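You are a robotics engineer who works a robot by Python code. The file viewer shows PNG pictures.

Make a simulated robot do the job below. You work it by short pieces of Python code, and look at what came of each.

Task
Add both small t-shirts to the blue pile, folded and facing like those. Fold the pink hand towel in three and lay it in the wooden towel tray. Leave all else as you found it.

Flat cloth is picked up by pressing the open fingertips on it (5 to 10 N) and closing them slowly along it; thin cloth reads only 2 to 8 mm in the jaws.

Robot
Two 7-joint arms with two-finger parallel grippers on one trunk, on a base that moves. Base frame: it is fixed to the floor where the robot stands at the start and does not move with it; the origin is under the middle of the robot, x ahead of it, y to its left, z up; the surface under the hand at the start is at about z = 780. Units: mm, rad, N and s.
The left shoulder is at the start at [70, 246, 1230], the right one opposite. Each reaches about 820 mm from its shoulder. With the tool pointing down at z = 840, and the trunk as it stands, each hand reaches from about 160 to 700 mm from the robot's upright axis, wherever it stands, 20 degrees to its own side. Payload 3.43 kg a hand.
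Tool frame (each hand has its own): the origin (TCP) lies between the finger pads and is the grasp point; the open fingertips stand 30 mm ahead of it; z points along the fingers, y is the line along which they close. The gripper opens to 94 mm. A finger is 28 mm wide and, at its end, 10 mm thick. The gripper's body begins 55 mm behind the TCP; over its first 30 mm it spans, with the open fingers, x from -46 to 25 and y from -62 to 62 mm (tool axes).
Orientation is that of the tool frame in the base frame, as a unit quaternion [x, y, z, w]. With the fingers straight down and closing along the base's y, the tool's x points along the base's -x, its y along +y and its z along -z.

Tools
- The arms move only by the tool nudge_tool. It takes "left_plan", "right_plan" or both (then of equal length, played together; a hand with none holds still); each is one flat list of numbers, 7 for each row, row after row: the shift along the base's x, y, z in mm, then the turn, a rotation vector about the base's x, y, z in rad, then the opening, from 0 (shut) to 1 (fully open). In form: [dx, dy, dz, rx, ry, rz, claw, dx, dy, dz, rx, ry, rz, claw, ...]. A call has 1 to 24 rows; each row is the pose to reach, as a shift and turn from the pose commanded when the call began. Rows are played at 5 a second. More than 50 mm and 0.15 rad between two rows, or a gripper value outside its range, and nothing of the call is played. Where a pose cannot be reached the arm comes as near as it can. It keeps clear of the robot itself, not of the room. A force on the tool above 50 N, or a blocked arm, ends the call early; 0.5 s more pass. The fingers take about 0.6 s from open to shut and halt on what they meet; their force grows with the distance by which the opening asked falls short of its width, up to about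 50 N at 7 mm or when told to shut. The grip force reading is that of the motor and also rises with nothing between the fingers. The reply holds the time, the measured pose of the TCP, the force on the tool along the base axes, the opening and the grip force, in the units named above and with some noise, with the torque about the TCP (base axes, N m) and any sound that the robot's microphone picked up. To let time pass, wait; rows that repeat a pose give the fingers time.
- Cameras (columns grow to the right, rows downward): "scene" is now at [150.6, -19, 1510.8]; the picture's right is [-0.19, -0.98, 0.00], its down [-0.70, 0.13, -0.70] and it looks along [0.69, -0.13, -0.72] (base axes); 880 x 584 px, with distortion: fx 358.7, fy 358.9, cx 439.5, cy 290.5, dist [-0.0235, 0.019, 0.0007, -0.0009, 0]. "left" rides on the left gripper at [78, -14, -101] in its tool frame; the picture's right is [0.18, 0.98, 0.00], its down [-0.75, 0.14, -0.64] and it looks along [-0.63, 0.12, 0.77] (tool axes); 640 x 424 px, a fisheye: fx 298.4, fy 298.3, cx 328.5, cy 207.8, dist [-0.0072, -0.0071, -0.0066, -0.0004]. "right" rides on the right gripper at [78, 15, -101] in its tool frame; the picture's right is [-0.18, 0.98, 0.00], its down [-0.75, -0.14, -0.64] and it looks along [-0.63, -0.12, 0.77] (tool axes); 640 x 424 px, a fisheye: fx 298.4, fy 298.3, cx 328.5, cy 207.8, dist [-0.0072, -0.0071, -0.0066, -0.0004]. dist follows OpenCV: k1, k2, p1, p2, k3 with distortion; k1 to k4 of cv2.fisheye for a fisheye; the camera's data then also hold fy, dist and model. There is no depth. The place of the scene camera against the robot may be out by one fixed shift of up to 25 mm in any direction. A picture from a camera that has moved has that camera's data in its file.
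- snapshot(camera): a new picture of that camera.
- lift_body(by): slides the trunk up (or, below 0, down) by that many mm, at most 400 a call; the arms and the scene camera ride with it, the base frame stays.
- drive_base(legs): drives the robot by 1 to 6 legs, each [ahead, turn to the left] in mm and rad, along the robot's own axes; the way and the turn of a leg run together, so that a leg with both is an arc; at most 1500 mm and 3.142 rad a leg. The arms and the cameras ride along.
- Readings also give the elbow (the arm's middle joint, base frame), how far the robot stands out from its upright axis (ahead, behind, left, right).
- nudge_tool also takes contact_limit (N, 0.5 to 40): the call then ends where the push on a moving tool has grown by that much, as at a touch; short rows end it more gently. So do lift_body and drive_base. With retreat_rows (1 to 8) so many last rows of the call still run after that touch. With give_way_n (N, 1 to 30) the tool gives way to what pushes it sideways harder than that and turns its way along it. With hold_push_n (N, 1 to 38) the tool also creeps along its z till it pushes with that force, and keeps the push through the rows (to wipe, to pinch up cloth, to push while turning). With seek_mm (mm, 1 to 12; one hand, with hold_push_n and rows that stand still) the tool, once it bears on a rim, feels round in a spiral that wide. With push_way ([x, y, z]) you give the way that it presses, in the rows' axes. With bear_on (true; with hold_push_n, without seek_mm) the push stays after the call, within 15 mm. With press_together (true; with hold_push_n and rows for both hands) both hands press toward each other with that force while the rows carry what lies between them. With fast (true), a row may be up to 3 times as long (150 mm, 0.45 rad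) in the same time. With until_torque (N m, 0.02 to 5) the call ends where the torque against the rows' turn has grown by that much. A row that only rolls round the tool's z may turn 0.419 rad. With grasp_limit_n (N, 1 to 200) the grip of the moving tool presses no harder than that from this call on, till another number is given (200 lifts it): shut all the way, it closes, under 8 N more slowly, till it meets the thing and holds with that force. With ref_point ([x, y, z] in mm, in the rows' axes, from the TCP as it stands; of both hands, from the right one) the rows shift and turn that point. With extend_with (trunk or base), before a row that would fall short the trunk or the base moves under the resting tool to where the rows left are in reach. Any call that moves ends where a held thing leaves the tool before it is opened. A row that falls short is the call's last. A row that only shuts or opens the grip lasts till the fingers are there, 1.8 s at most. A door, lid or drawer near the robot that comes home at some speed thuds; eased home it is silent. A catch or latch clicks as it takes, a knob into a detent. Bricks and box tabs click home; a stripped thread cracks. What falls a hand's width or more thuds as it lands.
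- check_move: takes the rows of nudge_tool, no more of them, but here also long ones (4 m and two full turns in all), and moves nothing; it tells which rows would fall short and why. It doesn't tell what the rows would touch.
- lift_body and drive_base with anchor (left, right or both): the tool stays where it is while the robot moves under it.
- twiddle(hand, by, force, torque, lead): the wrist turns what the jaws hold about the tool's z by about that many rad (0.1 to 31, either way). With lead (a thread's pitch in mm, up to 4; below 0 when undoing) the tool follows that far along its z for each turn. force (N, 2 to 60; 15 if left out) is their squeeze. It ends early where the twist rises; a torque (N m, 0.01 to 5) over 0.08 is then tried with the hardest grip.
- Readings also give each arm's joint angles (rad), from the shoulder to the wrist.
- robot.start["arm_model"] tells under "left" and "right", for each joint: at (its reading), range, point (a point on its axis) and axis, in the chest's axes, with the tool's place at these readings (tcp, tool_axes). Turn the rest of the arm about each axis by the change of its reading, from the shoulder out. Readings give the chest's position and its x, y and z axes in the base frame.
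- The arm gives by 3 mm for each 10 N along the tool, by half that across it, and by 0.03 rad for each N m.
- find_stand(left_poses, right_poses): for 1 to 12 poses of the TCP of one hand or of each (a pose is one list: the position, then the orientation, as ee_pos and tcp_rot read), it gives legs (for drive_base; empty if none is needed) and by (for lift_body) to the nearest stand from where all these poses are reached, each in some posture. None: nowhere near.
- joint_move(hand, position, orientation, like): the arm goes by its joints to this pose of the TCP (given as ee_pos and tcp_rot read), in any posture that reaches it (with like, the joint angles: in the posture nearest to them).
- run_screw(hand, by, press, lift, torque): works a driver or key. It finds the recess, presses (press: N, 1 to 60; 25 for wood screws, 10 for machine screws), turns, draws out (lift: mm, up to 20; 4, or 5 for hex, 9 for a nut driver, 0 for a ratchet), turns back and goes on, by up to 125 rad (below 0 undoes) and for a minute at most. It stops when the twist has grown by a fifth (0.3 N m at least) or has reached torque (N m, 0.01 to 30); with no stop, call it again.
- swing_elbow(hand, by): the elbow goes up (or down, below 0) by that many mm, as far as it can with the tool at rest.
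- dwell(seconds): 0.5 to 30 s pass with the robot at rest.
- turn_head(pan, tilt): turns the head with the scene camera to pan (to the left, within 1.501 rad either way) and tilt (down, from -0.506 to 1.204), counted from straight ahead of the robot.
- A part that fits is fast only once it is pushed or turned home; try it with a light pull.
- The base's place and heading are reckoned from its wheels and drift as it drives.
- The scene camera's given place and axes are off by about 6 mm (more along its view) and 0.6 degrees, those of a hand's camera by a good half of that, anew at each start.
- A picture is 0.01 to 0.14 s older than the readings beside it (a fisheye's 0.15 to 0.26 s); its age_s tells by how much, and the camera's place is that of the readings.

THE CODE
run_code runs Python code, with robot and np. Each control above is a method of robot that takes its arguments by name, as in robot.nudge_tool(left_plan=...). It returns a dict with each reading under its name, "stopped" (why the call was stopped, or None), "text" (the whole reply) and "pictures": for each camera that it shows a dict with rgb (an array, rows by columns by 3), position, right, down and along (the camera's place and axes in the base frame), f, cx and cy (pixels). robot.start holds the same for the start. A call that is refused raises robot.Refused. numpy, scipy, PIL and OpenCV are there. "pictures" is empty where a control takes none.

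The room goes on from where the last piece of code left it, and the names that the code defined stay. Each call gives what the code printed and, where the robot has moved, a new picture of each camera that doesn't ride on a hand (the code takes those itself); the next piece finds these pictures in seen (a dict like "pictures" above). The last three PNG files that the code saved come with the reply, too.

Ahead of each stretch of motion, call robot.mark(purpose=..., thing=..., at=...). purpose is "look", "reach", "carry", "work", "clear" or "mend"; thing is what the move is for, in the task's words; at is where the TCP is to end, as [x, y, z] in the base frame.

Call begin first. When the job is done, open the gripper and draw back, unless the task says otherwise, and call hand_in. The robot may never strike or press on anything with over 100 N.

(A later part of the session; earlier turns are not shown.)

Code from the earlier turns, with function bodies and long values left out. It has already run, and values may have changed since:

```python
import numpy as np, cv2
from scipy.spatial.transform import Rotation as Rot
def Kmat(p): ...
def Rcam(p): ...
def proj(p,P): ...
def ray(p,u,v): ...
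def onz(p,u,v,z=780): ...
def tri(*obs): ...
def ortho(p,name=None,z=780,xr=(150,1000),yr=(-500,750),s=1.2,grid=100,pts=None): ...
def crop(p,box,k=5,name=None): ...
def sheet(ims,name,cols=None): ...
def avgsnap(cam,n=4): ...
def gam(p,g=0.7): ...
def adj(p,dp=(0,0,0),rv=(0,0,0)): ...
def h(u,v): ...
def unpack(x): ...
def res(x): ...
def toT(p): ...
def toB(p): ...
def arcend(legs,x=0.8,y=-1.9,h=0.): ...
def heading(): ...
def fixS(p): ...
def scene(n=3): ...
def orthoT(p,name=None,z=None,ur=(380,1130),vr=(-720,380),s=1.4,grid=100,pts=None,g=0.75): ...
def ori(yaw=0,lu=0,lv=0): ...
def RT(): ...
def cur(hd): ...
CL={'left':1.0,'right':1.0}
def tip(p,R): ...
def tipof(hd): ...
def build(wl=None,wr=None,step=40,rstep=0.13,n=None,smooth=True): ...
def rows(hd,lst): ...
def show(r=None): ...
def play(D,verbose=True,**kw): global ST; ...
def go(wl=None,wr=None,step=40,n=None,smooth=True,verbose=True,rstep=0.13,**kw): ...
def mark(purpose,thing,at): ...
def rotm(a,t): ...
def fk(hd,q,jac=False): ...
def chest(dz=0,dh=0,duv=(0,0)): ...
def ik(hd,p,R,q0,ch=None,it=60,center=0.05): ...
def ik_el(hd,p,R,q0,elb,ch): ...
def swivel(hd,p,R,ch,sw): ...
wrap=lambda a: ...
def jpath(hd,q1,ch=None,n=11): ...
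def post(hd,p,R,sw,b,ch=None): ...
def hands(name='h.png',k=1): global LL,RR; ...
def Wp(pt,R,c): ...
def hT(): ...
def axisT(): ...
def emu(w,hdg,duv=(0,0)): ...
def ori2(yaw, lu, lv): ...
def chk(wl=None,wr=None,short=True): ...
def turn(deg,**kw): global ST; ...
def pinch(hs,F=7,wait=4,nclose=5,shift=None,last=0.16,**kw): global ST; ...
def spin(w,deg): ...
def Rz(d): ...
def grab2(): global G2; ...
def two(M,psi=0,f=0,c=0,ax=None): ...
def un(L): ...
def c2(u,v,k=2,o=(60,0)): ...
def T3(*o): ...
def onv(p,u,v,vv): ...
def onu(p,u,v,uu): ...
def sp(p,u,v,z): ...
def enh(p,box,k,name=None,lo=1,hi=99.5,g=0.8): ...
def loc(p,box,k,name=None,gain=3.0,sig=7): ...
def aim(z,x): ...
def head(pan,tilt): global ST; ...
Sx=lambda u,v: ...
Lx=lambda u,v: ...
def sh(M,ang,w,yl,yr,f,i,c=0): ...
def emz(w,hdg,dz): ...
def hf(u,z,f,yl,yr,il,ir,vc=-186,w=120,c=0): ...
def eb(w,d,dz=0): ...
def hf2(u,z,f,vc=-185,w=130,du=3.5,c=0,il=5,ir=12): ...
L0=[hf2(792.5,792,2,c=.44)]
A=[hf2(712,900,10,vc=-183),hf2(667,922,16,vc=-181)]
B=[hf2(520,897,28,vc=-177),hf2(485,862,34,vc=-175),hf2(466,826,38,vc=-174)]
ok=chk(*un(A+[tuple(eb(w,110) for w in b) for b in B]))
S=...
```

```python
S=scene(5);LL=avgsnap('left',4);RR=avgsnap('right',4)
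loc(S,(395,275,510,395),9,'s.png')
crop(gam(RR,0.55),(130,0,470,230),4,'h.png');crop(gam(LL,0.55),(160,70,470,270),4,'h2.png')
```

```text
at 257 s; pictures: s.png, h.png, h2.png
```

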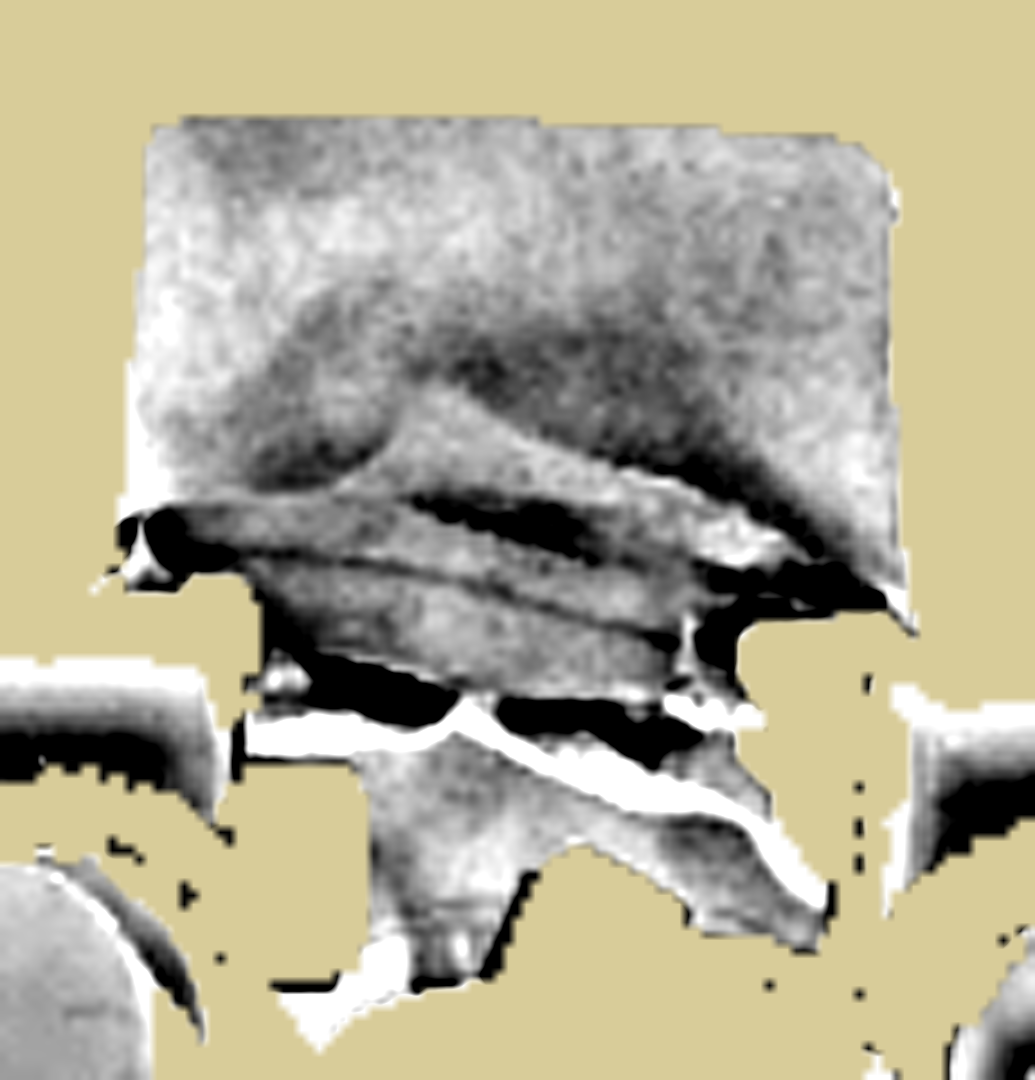

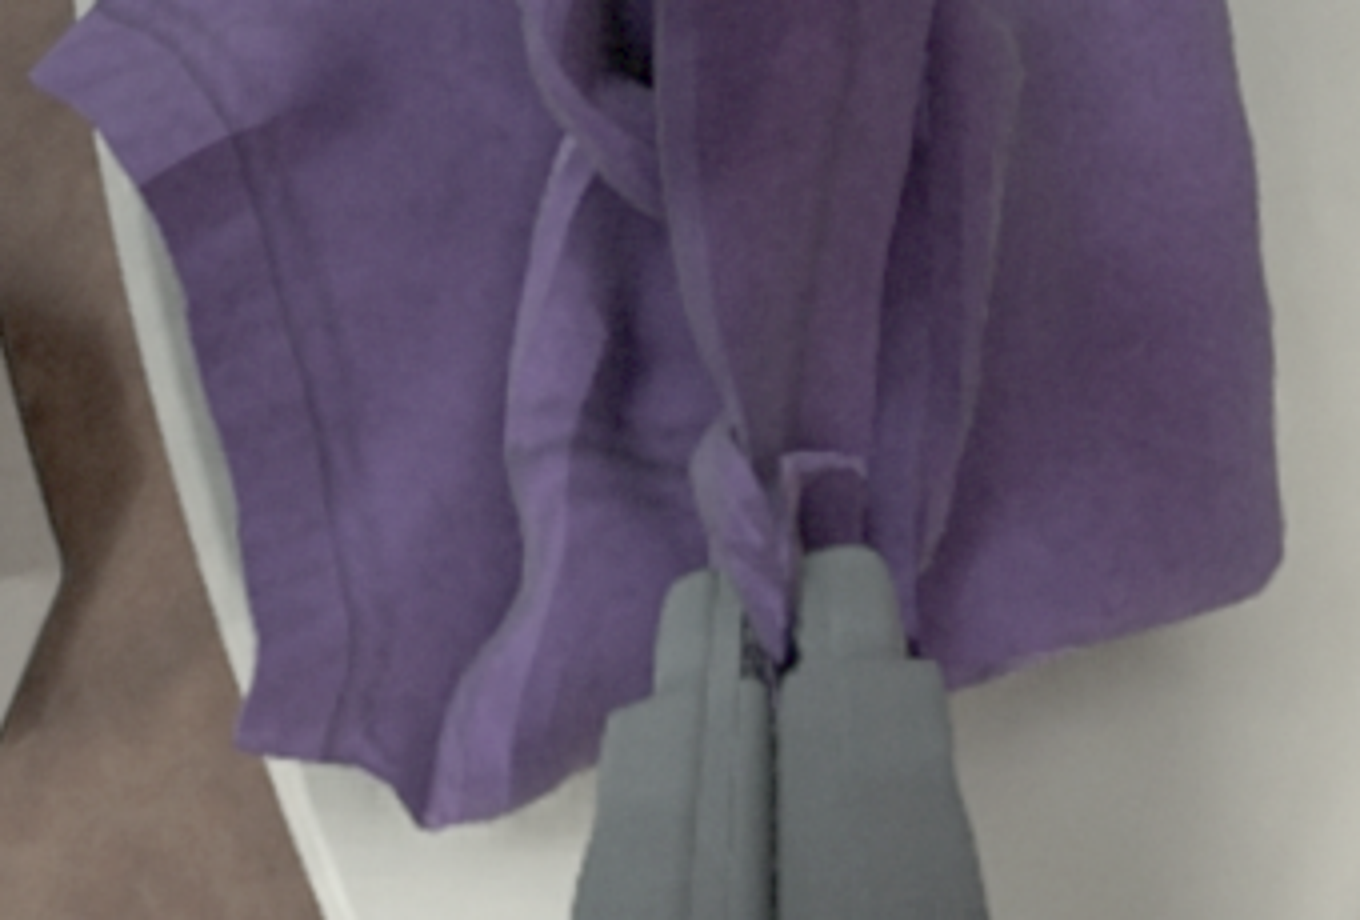

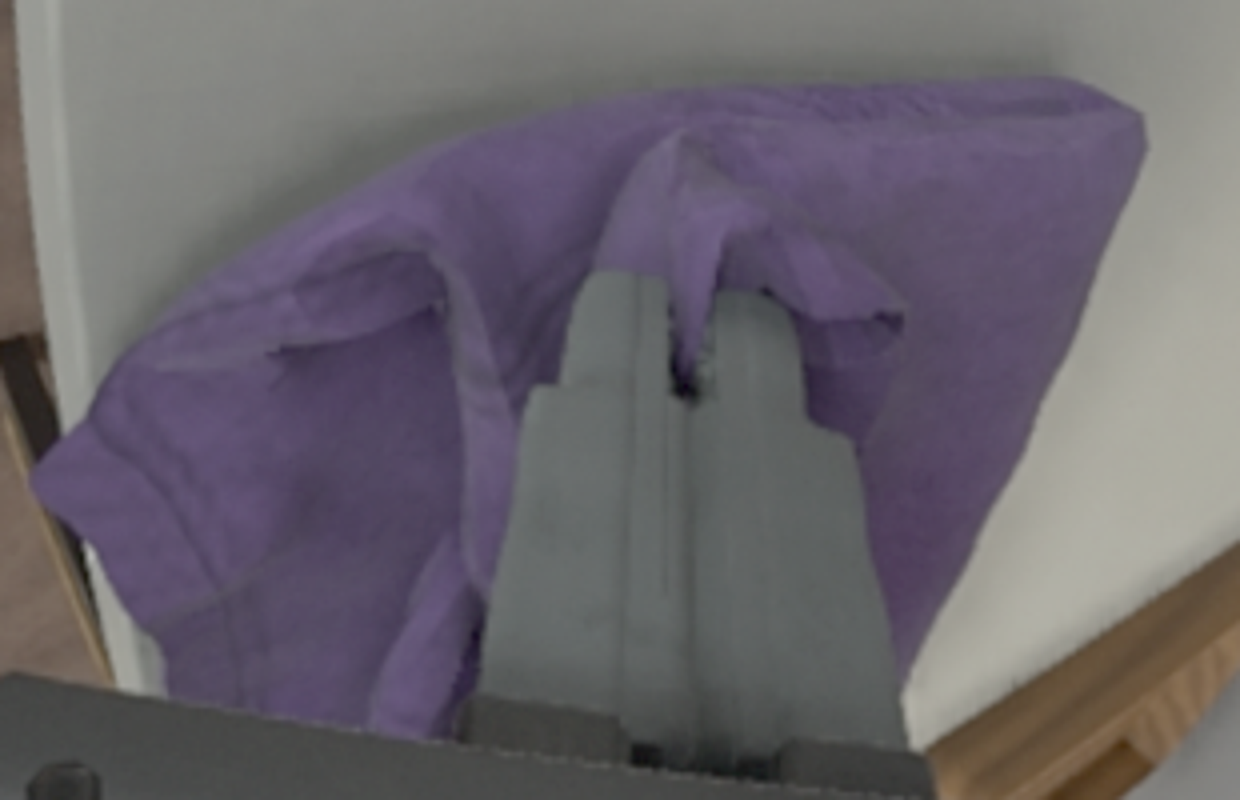

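```python
def oc(o): return o/94
REL=[hf2(465,821,38,vc=-174),hf2(467,822,36,vc=-174,c=oc(22)),hf2(485.5,828,22,vc=-174,w=124,c=oc(55)),hf2(498,823,5,vc=-174,w=116,c=oc(72)),hf2(500,810,-10,vc=-174,w=114,c=oc(72)),hf2(445,808,-10,vc=-173,w=114,c=oc(72)),hf2(386,804,-8,vc=-172,w=118,c=oc(72)),hf2(395,850,-8,vc=-172,w=120,c=oc(65))]
HOV=[hf2(490,870,-7,vc=-175,w=120,c=oc(58)),hf2(584,850,-6,vc=-177,w=120,du=2,c=oc(56))]
chk(*un(REL+HOV))
for hd in (30,36,42):
  for dz in (0,):
    L=HOV+[hf2(570,790,-6,vc=-177,w=120),hf2(600,900,40,vc=-177,w=120)]
    P=[hf2(u,z,f,vc=232,w=120) for u,z,f in((690,1040,80),(690,1000,85),(620,965,75),(560,910,65),(537,875,58),(480,872,50))]
    P=[tuple(emz(w,hd,dz) for w in p) for p in P]
    print(hd,dz,end=' ');chk(*un(L+P))
```

```text
every row is in reach
30 0 every row is in reach
36 0 every row is in reach
42 0 every row is in reach
at 257 s; pictures: scene
```

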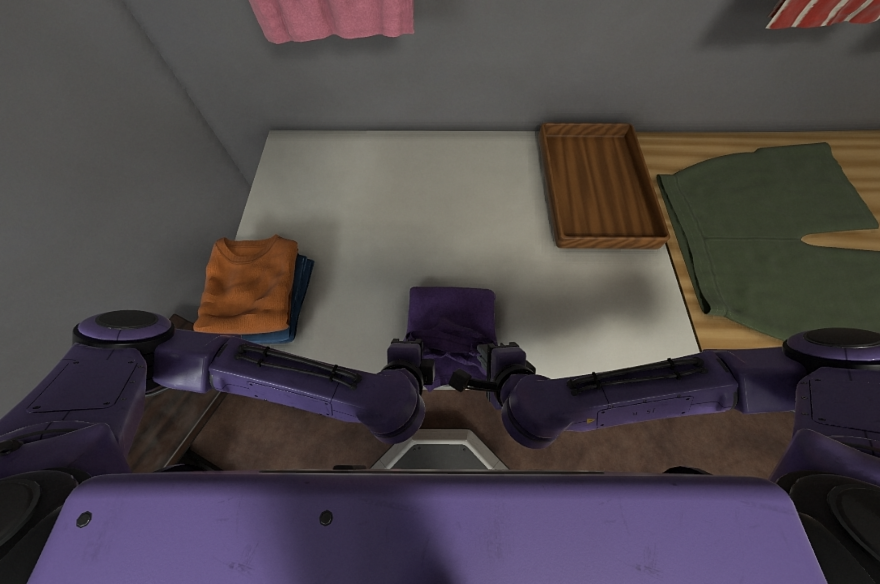

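```python
mark('work','purple t-shirt: lay hem flat',(390,-172,834))
go(*un(REL[:5]),n=[1,2,3,3,3])
S=scene(3);crop(gam(S,0.6),(385,265,520,400),7,'s.png');hands('h.png',1)
```

```text
left tcp [ 509.7 -114.6  839.8] tip [ 504.7 -117.3  810.3] z [-0.17 -0.09 -0.98] F [-0.6  0.2  1.2] open 72.0 grip 0.1 elb [ 415.  211. 1071.] q [0.92 0.51 1.7  1.78 0.63 1.75 2.28]
right tcp [ 502.3 -237.6  838.9] tip [ 497.4 -231.2  810. ] z [-0.16  0.21 -0.96] F [ 0.3 -0.8 -0.9] open 72.0 grip 0.1 elb [ 405. -572. 1123.] q [ 1.11  0.74  1.47  1.9   0.96  1.37 -0.78]
t 259.9 stopped None chest z 1229.7
["left joints allow a turn about the tool's z of: [5.585, -1.745]", "right joints allow a turn about the tool's z of: [4.538, -2.269]"]
at 260 s; pictures: scene, s.png, h.png
```

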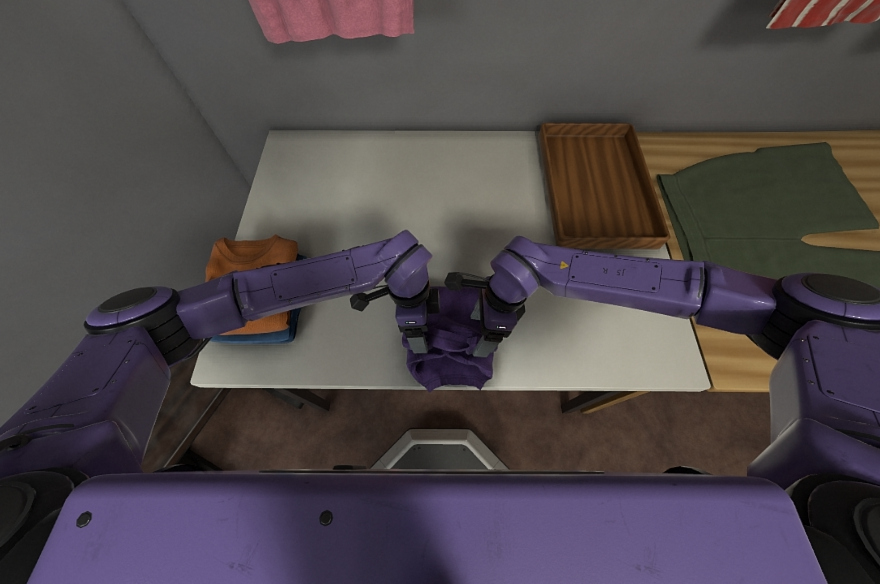

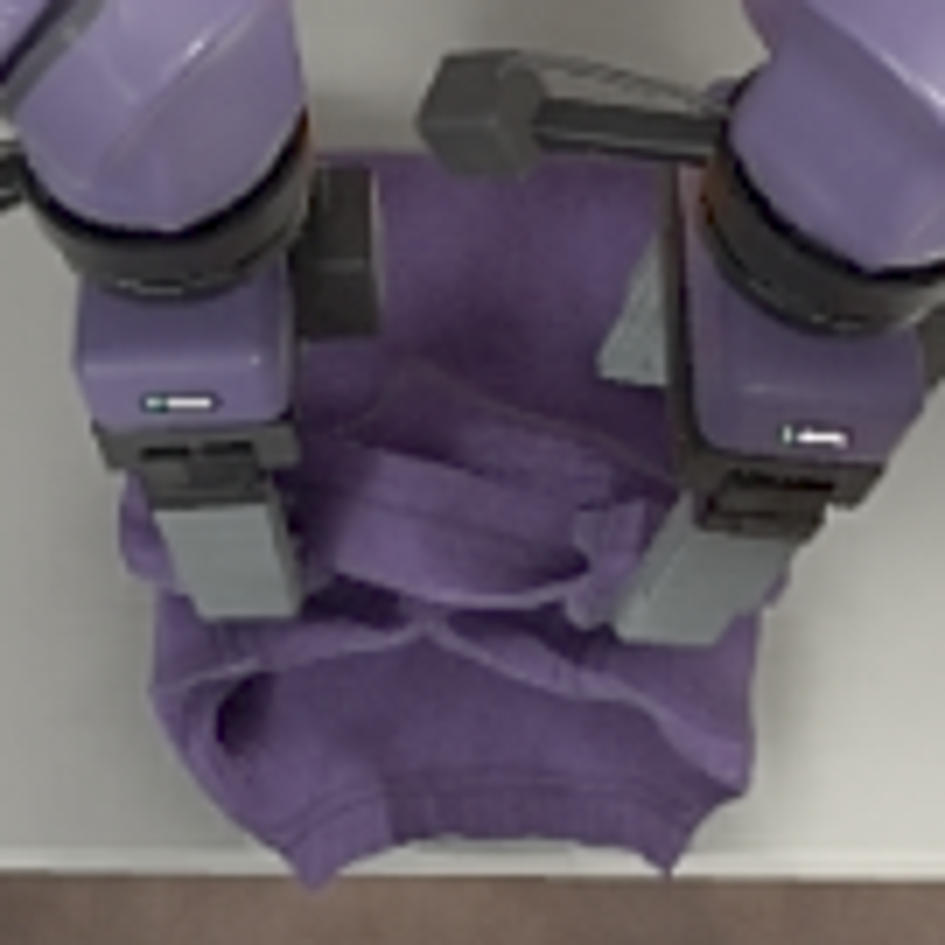

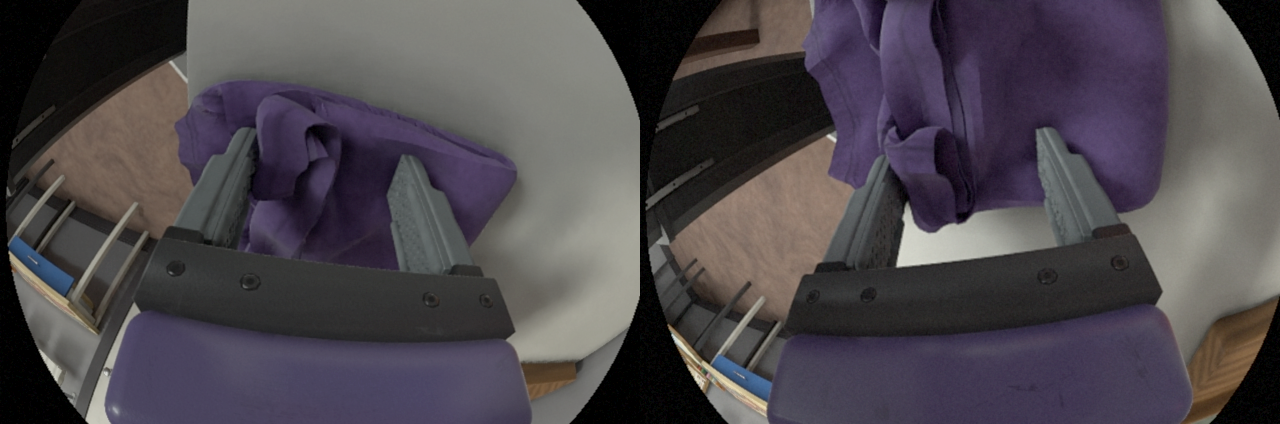

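```python
go(*un(REL[5:7]),step=16,verbose=False)
mark('reach','purple t-shirt (folded, at the crease)',(584,-177,880))
go(*un(REL[7:]+HOV),step=40)
S=scene(3);orthoT(S,'o.png',z=795,ur=(350,750),vr=(-400,50),s=2.4,grid=50);hands('h.png',1)
```

```text
left tcp [ 588.9 -113.5  879.3] tip [ 585.9 -116.   849.6] z [-0.1  -0.08 -0.99] F [-0.4  1.4  0.1] open 57.6 grip 0.0 elb [ 441.  191. 1099.] q [1.06 0.44 1.74 1.59 0.68 1.79 2.13]
right tcp [ 584.8 -243.7  878.5] tip [ 581.6 -237.5  849.3] z [-0.11  0.21 -0.97] F [ 0.9 -1.3 -0.9] open 57.0 grip 0.1 elb [ 427. -555. 1144.] q [ 1.22  0.67  1.53  1.71  1.04  1.46 -0.96]
t 264.3 stopped None chest z 1229.5
["left joints allow a turn about the tool's z of: [5.411, -1.745]", "right joints allow a turn about the tool's z of: [4.712, -2.094]"]
at 265 s; pictures: scene, o.png, h.png
```

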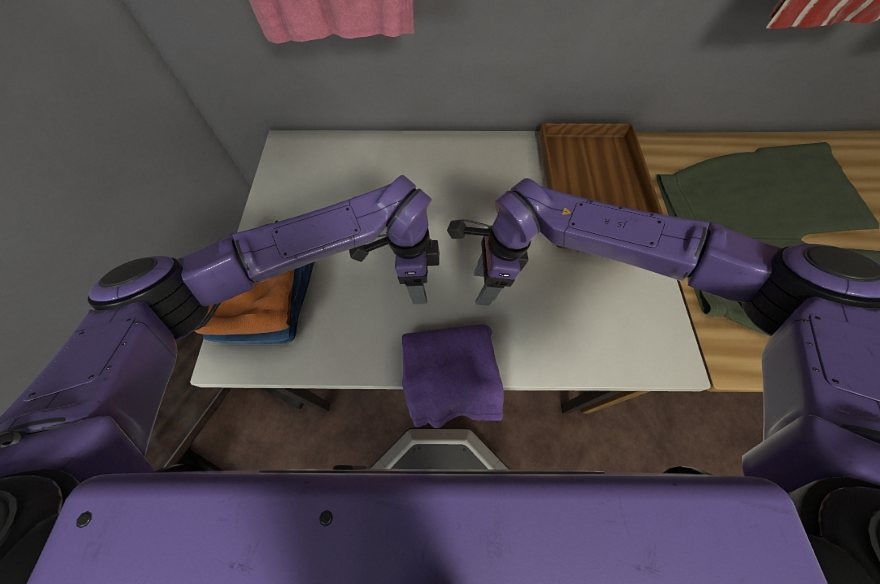

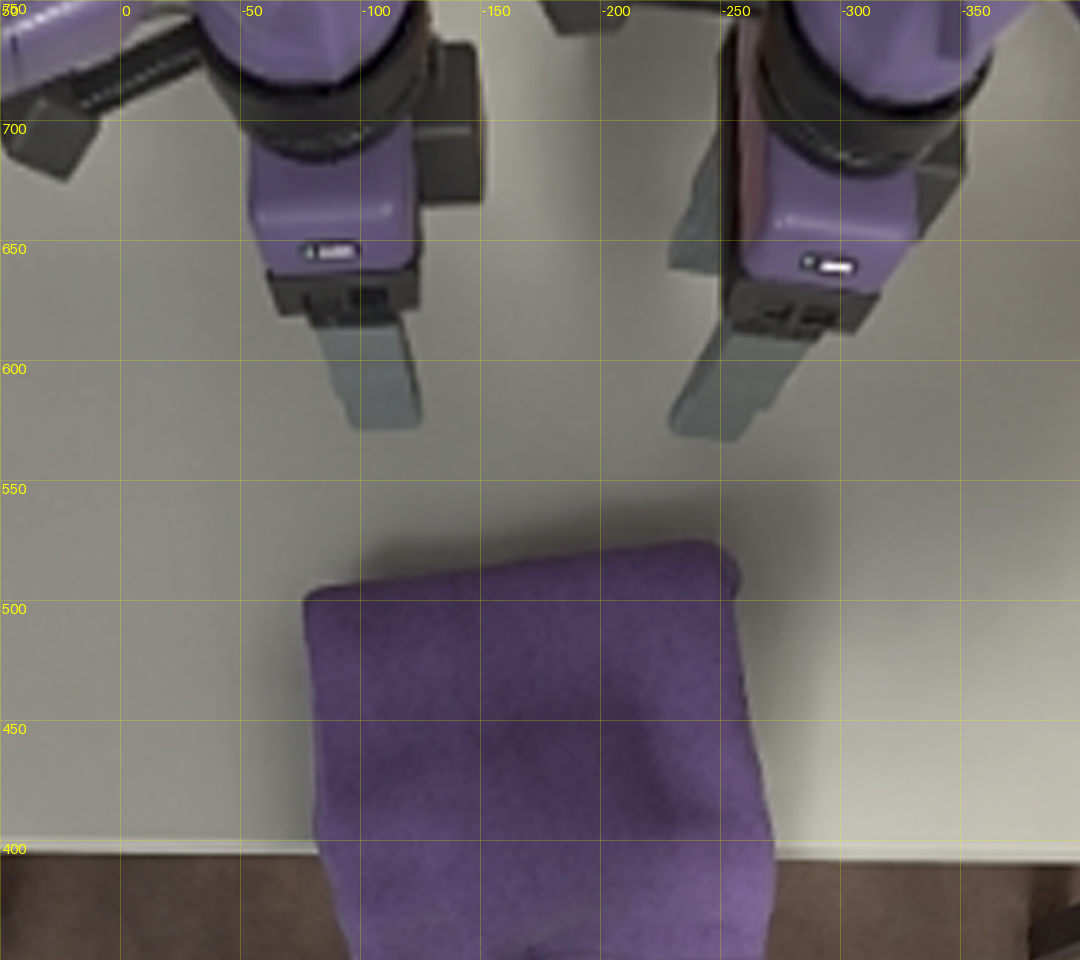

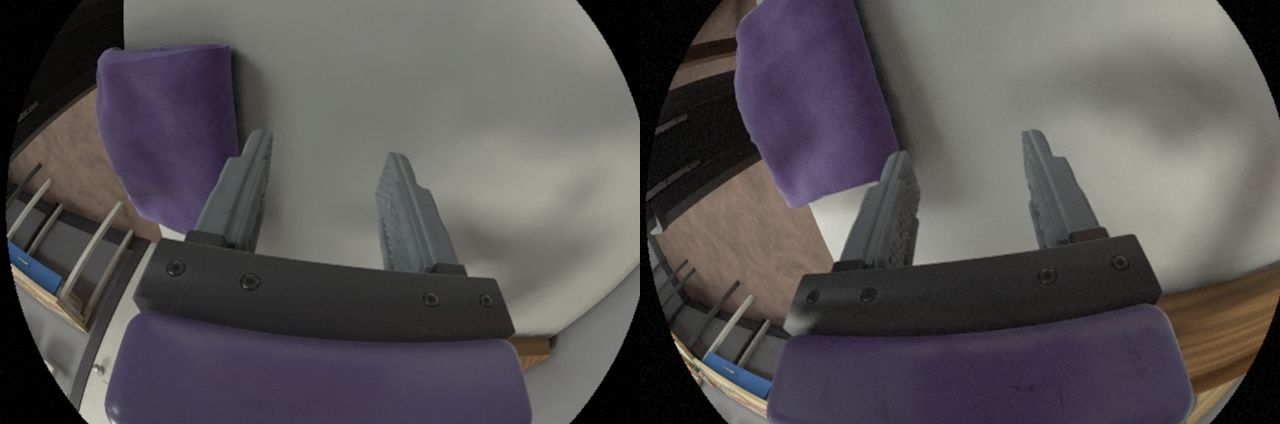

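```python
S=scene(5);LL=avgsnap('left',4);RR=avgsnap('right',4)
crop(gam(S,0.6),(385,305,520,440),7,'s.png')
a=orthoT(LL,None,z=790,ur=(340,580),vr=(-290,-50),s=3,grid=20,g=0.6)
b=orthoT(RR,None,z=790,ur=(340,580),vr=(-290,-50),s=3,grid=20,g=0.6)
sheet([a,b],'o.png')
sheet([crop(gam(LL,0.55),(80,20,280,250),3),crop(gam(RR,0.55),(80,0,280,230),3)],'h.png')
```

```text
at 265 s; pictures: s.png, o.png, h.png
```

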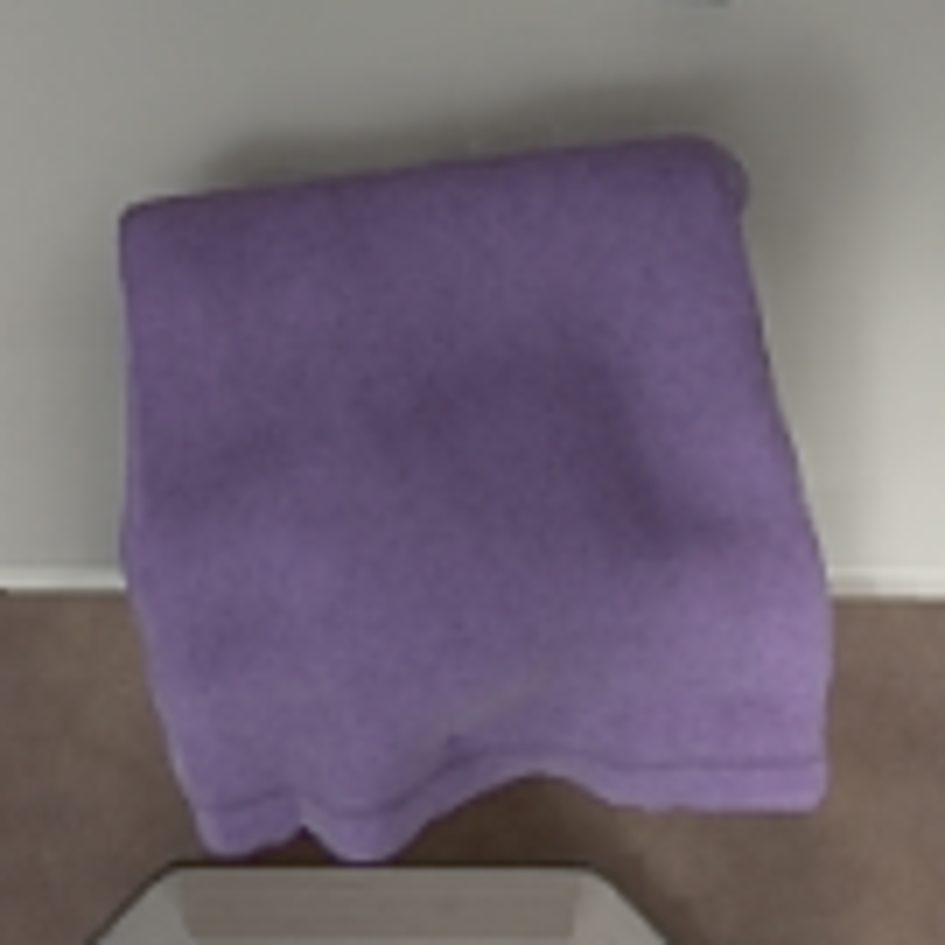

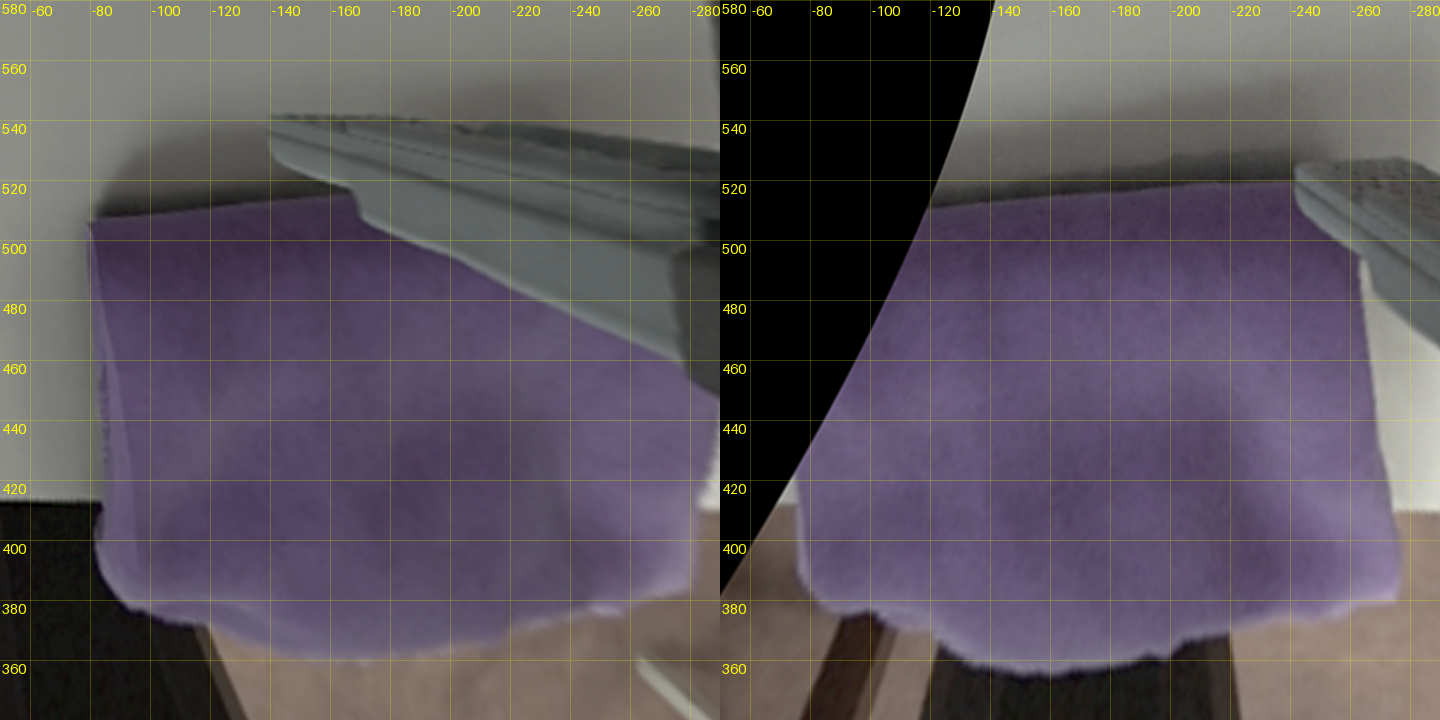

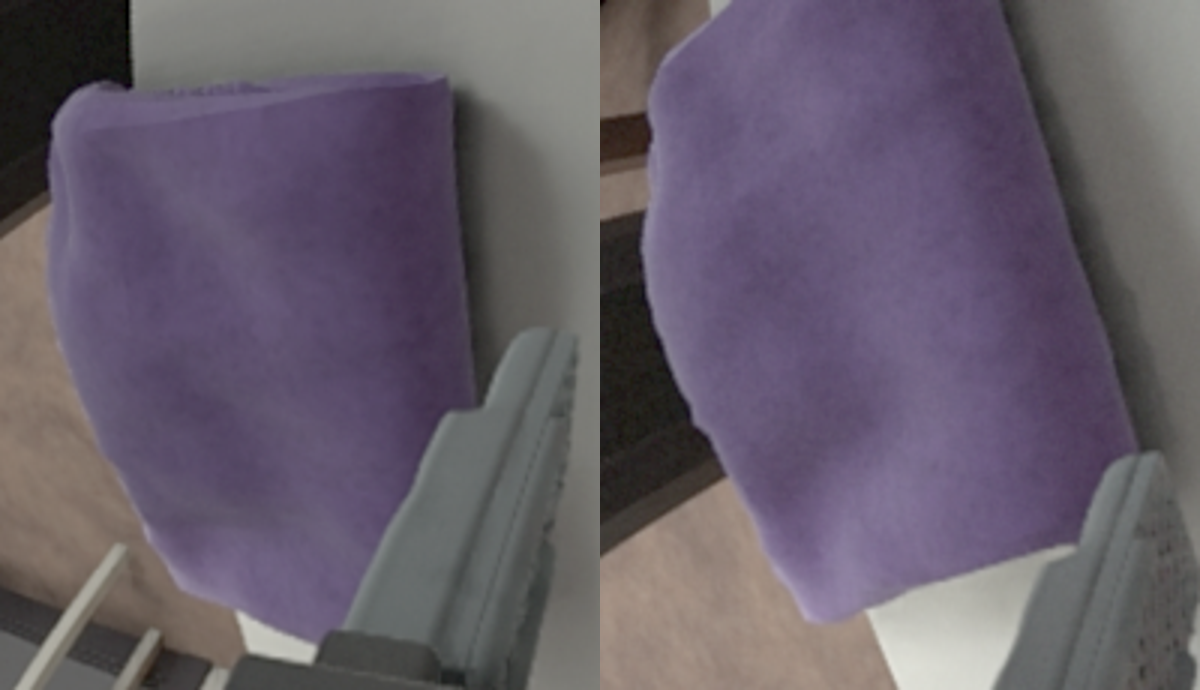

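```python
def hp(M,psi,f,w=116,c=0,il=5,ir=12,yl=270,yr=-90):
    M=np.asarray(M,float);d=Rz(psi).apply([0,w/2,0]);Q=Rz(psi)*Rot.from_rotvec(np.radians([0,-f,0]))
    return Wp(M+d,Q*Rot.from_rotvec(np.radians([-il,0,0]))*ori(yl),c),Wp(M-d,Q*Rot.from_rotvec(np.radians([ir,0,0]))*ori(yr),c)
c56=CL['left']
L=[hp((505,-171,845),5,-6,c=c56),hp((492,-170,822),5.5,-6,c=c56),hp((492,-170,794),5.5,-6,c=c56)]
if chk(*un(L+[hp((478,-171,787),5.5,-6)])):
    mark('reach','purple t-shirt (folded, at the crease)',(492,-170,820))
    go(*un(L),step=[35,20,14])
    hands('h.png',1)
```

```text
every row is in reach
left tcp [ 489.4 -110.5  824. ] tip [ 486.5 -113.3  794.3] z [-0.1  -0.09 -0.99] F [-0.1  0.9  0.9] open 57.6 grip 0.1 elb [ 400.  222. 1063.] q [0.86 0.56 1.67 1.86 0.52 1.69 2.45]
right tcp [ 501.4 -233.1  823.1] tip [ 498.  -227.2  793.9] z [-0.11  0.19 -0.97] F [ 0.6 -0.7 -0.2] open 57.0 grip 0.0 elb [ 407. -566. 1117.] q [ 1.09  0.71  1.44  1.9   0.87  1.34 -0.82]
t 266.7 stopped None chest z 1230.7
["left joints allow a turn about the tool's z of: [5.934, -1.571]", "right joints allow a turn about the tool's z of: [4.712, -2.443]"]
at 267 s; pictures: scene, h.png
```

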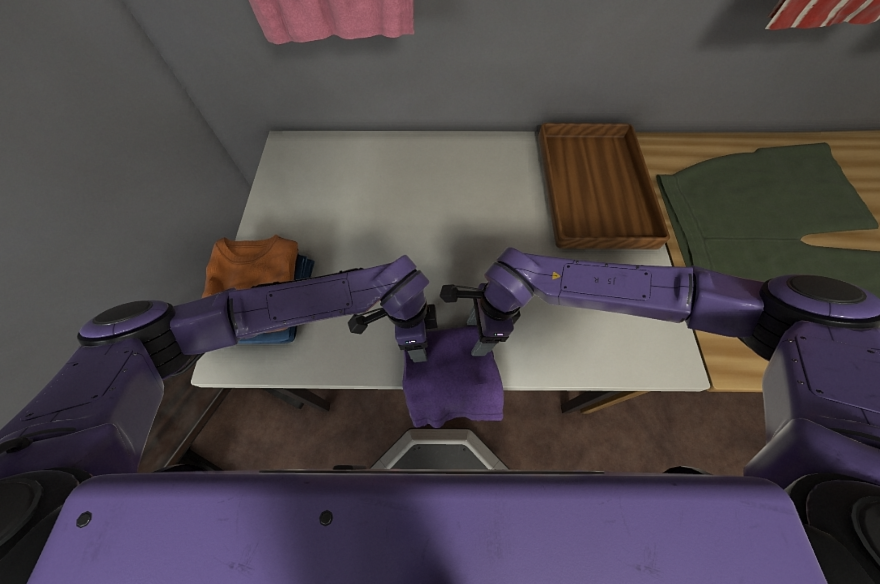

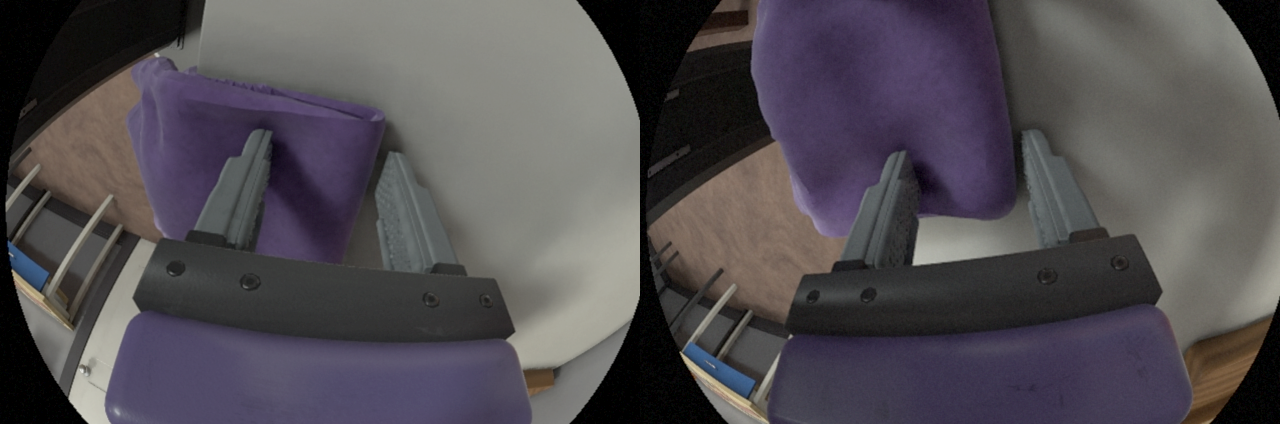

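```python
s_=Rz(5.5).apply([-14,0,0])
pinch(['left','right'],F=8,wait=4,last=0.27,shift={'left':s_,'right':s_})
hands('h.png',1)
```

```text
left tcp [ 476.1 -111.3  819.2] tip [ 473.3 -114.3  789.5] z [-0.09 -0.1  -0.99] F [ 2.1 -1.   8.2] open 9.0 grip 49.8 elb [ 396.  224. 1059.] q [0.84 0.56 1.66 1.89 0.5  1.68 2.48]
right tcp [ 488.1 -233.3  818.4] tip [ 484.8 -227.3  789.2] z [-0.11  0.2  -0.97] F [1.8 0.8 9. ] open 8.0 grip 47.7 elb [ 403. -569. 1115.] q [ 1.08  0.73  1.42  1.93  0.85  1.31 -0.78]
t 269.9 stopped None chest z 1230.6
["left joints allow a turn about the tool's z of: [5.934, -1.571]", "right joints allow a turn about the tool's z of: [4.712, -2.443]"]
at 270 s; pictures: scene, h.png
```

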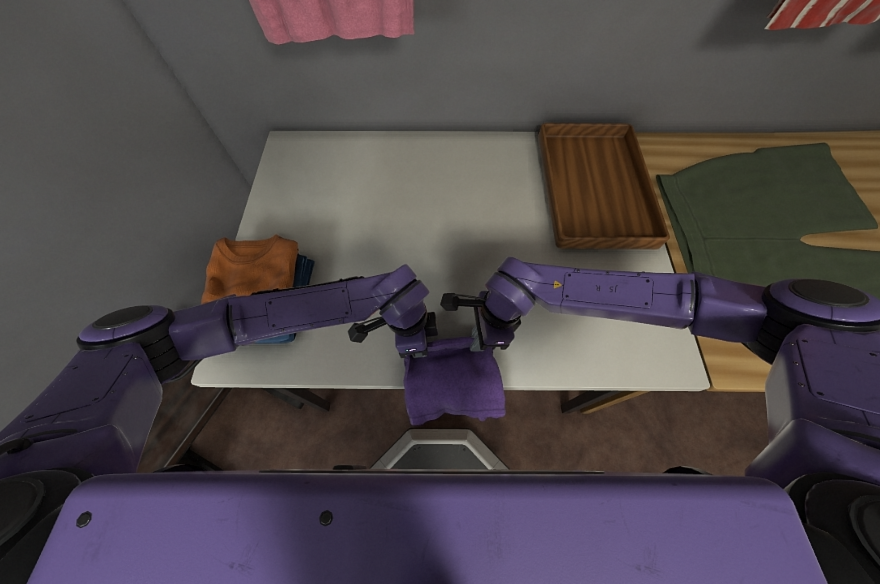

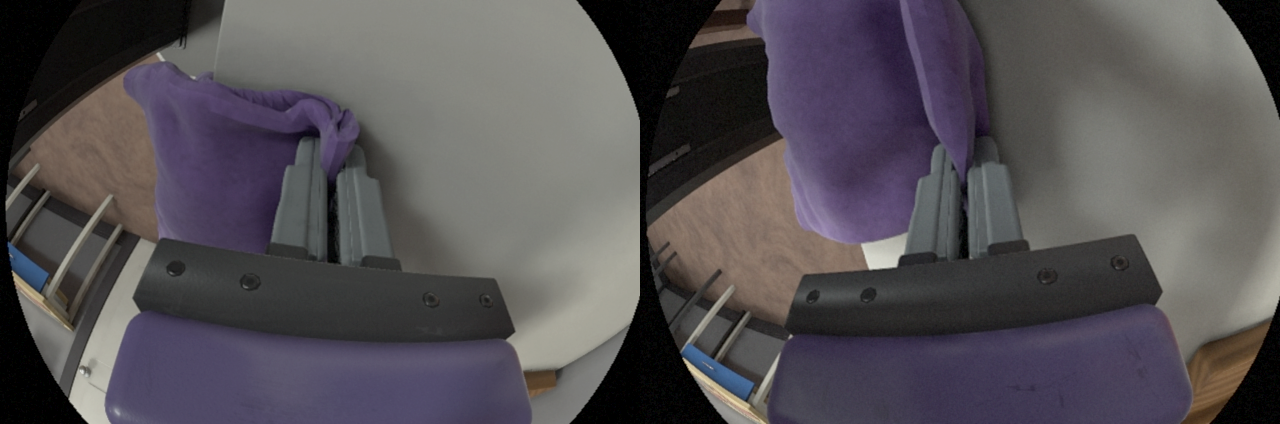

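```python
wd=np.linalg.norm((tipof('left')-tipof('right'))[:2]);print(wd)
WD=wd+1
L=[hp((495,-171,825),4,2,w=WD),hp((545,-171,890),0,25,w=WD),hp((630,-171,975),-10,52,w=WD)]
P0=hp((690,234,1060),0,80,w=WD)
HD=35
Pe=tuple(emu(w,HD) for w in P0)
print([w[0].round() for w in Pe])
mid=hp((725,-168,1035),-23,70,w=WD)
if chk(*un(L+[mid,Pe])):
    mark('carry','purple t-shirt',(537,234,890))
    go(*un(L+[mid,Pe]),step=32,rstep=0.11)
    S=scene(3);crop(gam(S,0.6),(350,100,570,320),5,'s.png');hands('h.png',1)
```

```text
113.60811964629266
[array([ 821.,  -96., 1065.]), array([ 750., -197., 1065.])]
every row is in reach
left tcp [ 820.1  -95.8 1061.9] tip [ 842.7 -114.8 1056.5] z [ 0.75 -0.63 -0.18] F [-1.9  0.2 -1.8] open 7.8 grip 48.5 elb [ 432.  248. 1144.] q [1.2  0.66 1.7  1.48 0.17 0.16 2.65]
right tcp [ 748.9 -198.2 1061.9] tip [ 776.  -209.9 1056.5] z [ 0.9  -0.39 -0.18] F [2.3 6.6 1.1] open 7.6 grip 44.8 elb [ 486. -430. 1200.] q [ 1.5   0.21  1.28  1.56 -0.56  2.12 -0.34]
t 277.0 stopped None chest z 1229.7
["left joints allow a turn about the tool's z of: [6.283, -1.92]", "right joints allow a turn about the tool's z of: [3.84, -3.491]"]
at 278 s; pictures: scene, s.png, h.png
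```

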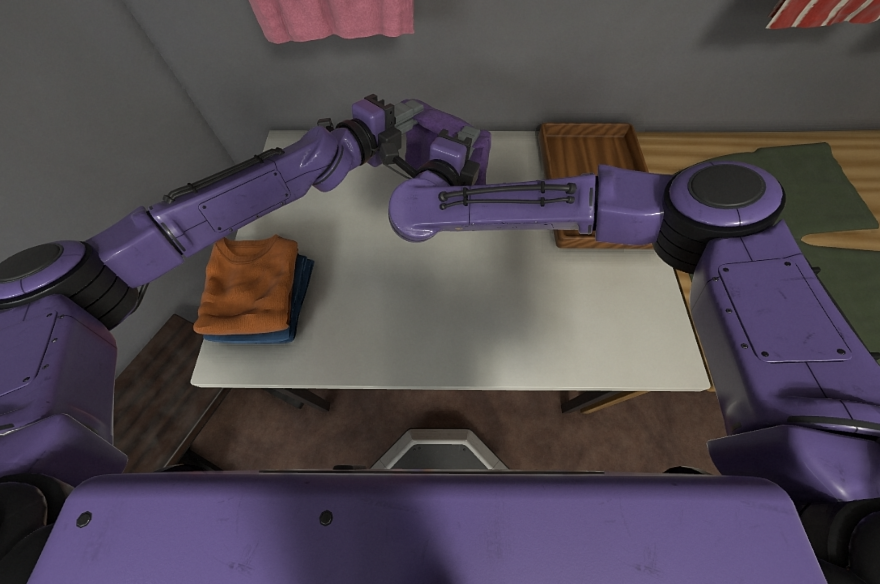

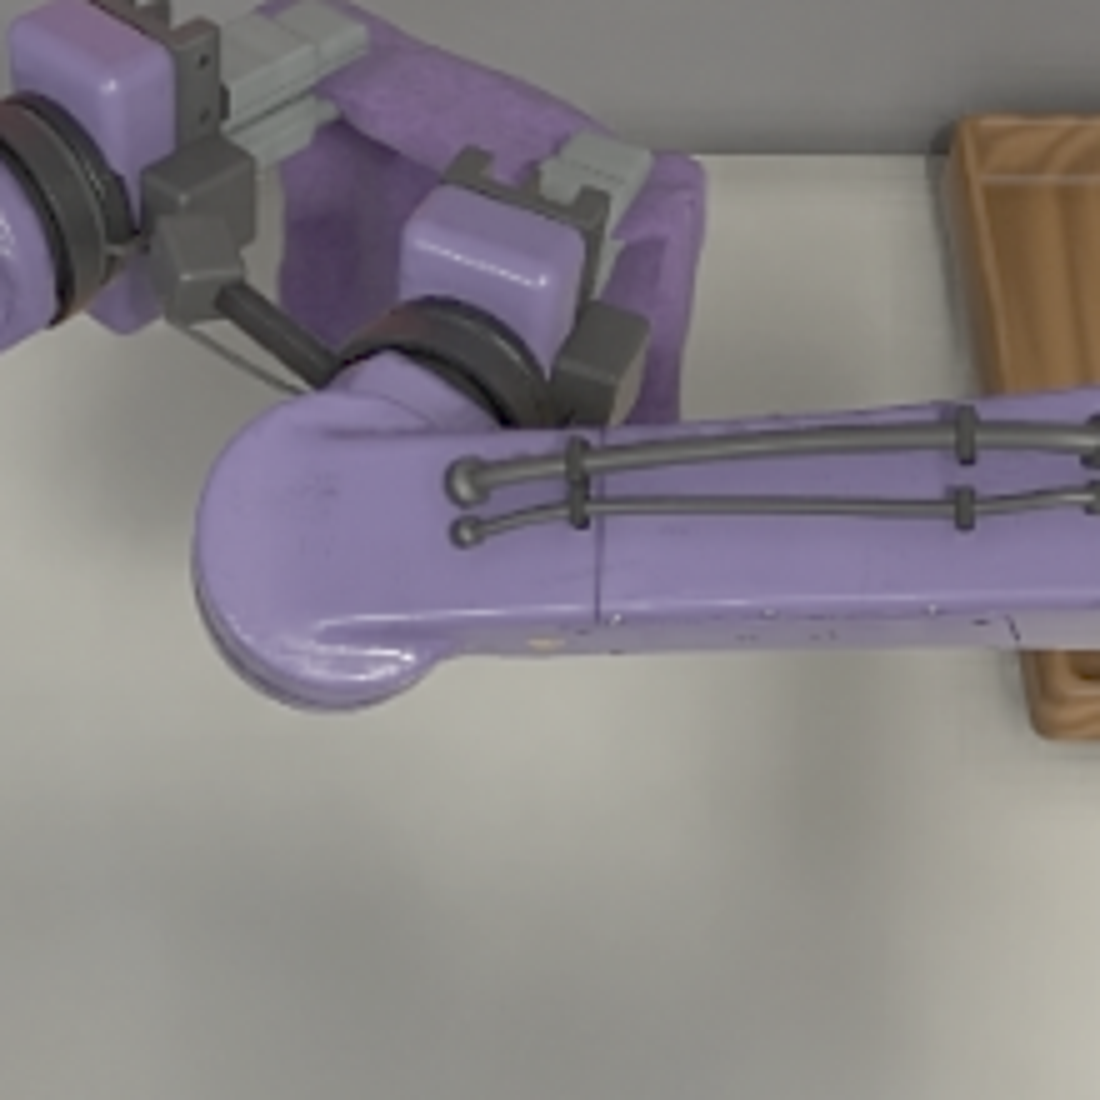

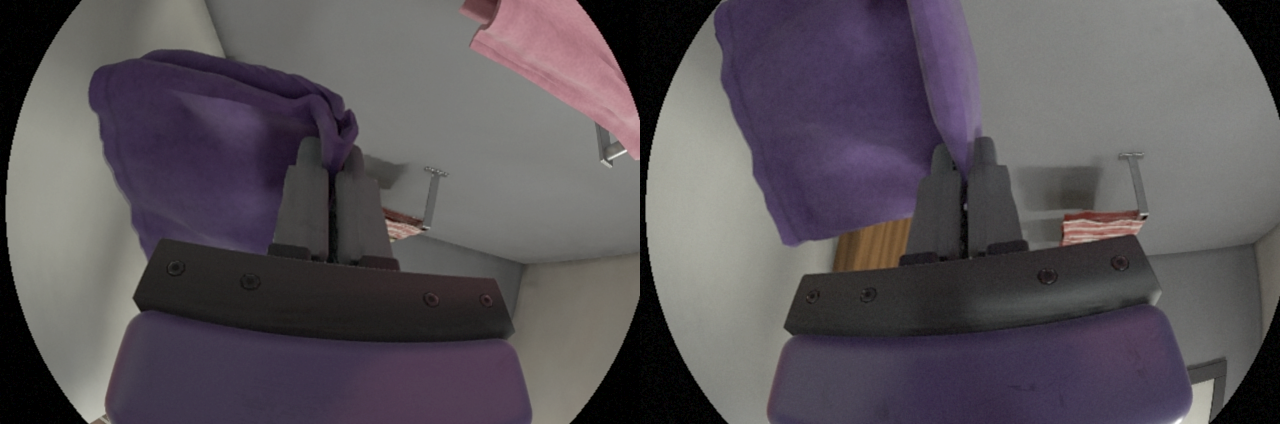

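```python
LL=avgsnap('left',3);RR=avgsnap('right',3)
sheet([crop(gam(LL,0.55),(70,30,380,280),3),crop(gam(RR,0.55),(50,0,360,260),3)],'h.png')
orthoT(S,'o.png',z=835,ur=(440,780),vr=(90,400),s=3,grid=20)
```

```text
at 278 s; pictures: h.png, o.png
```

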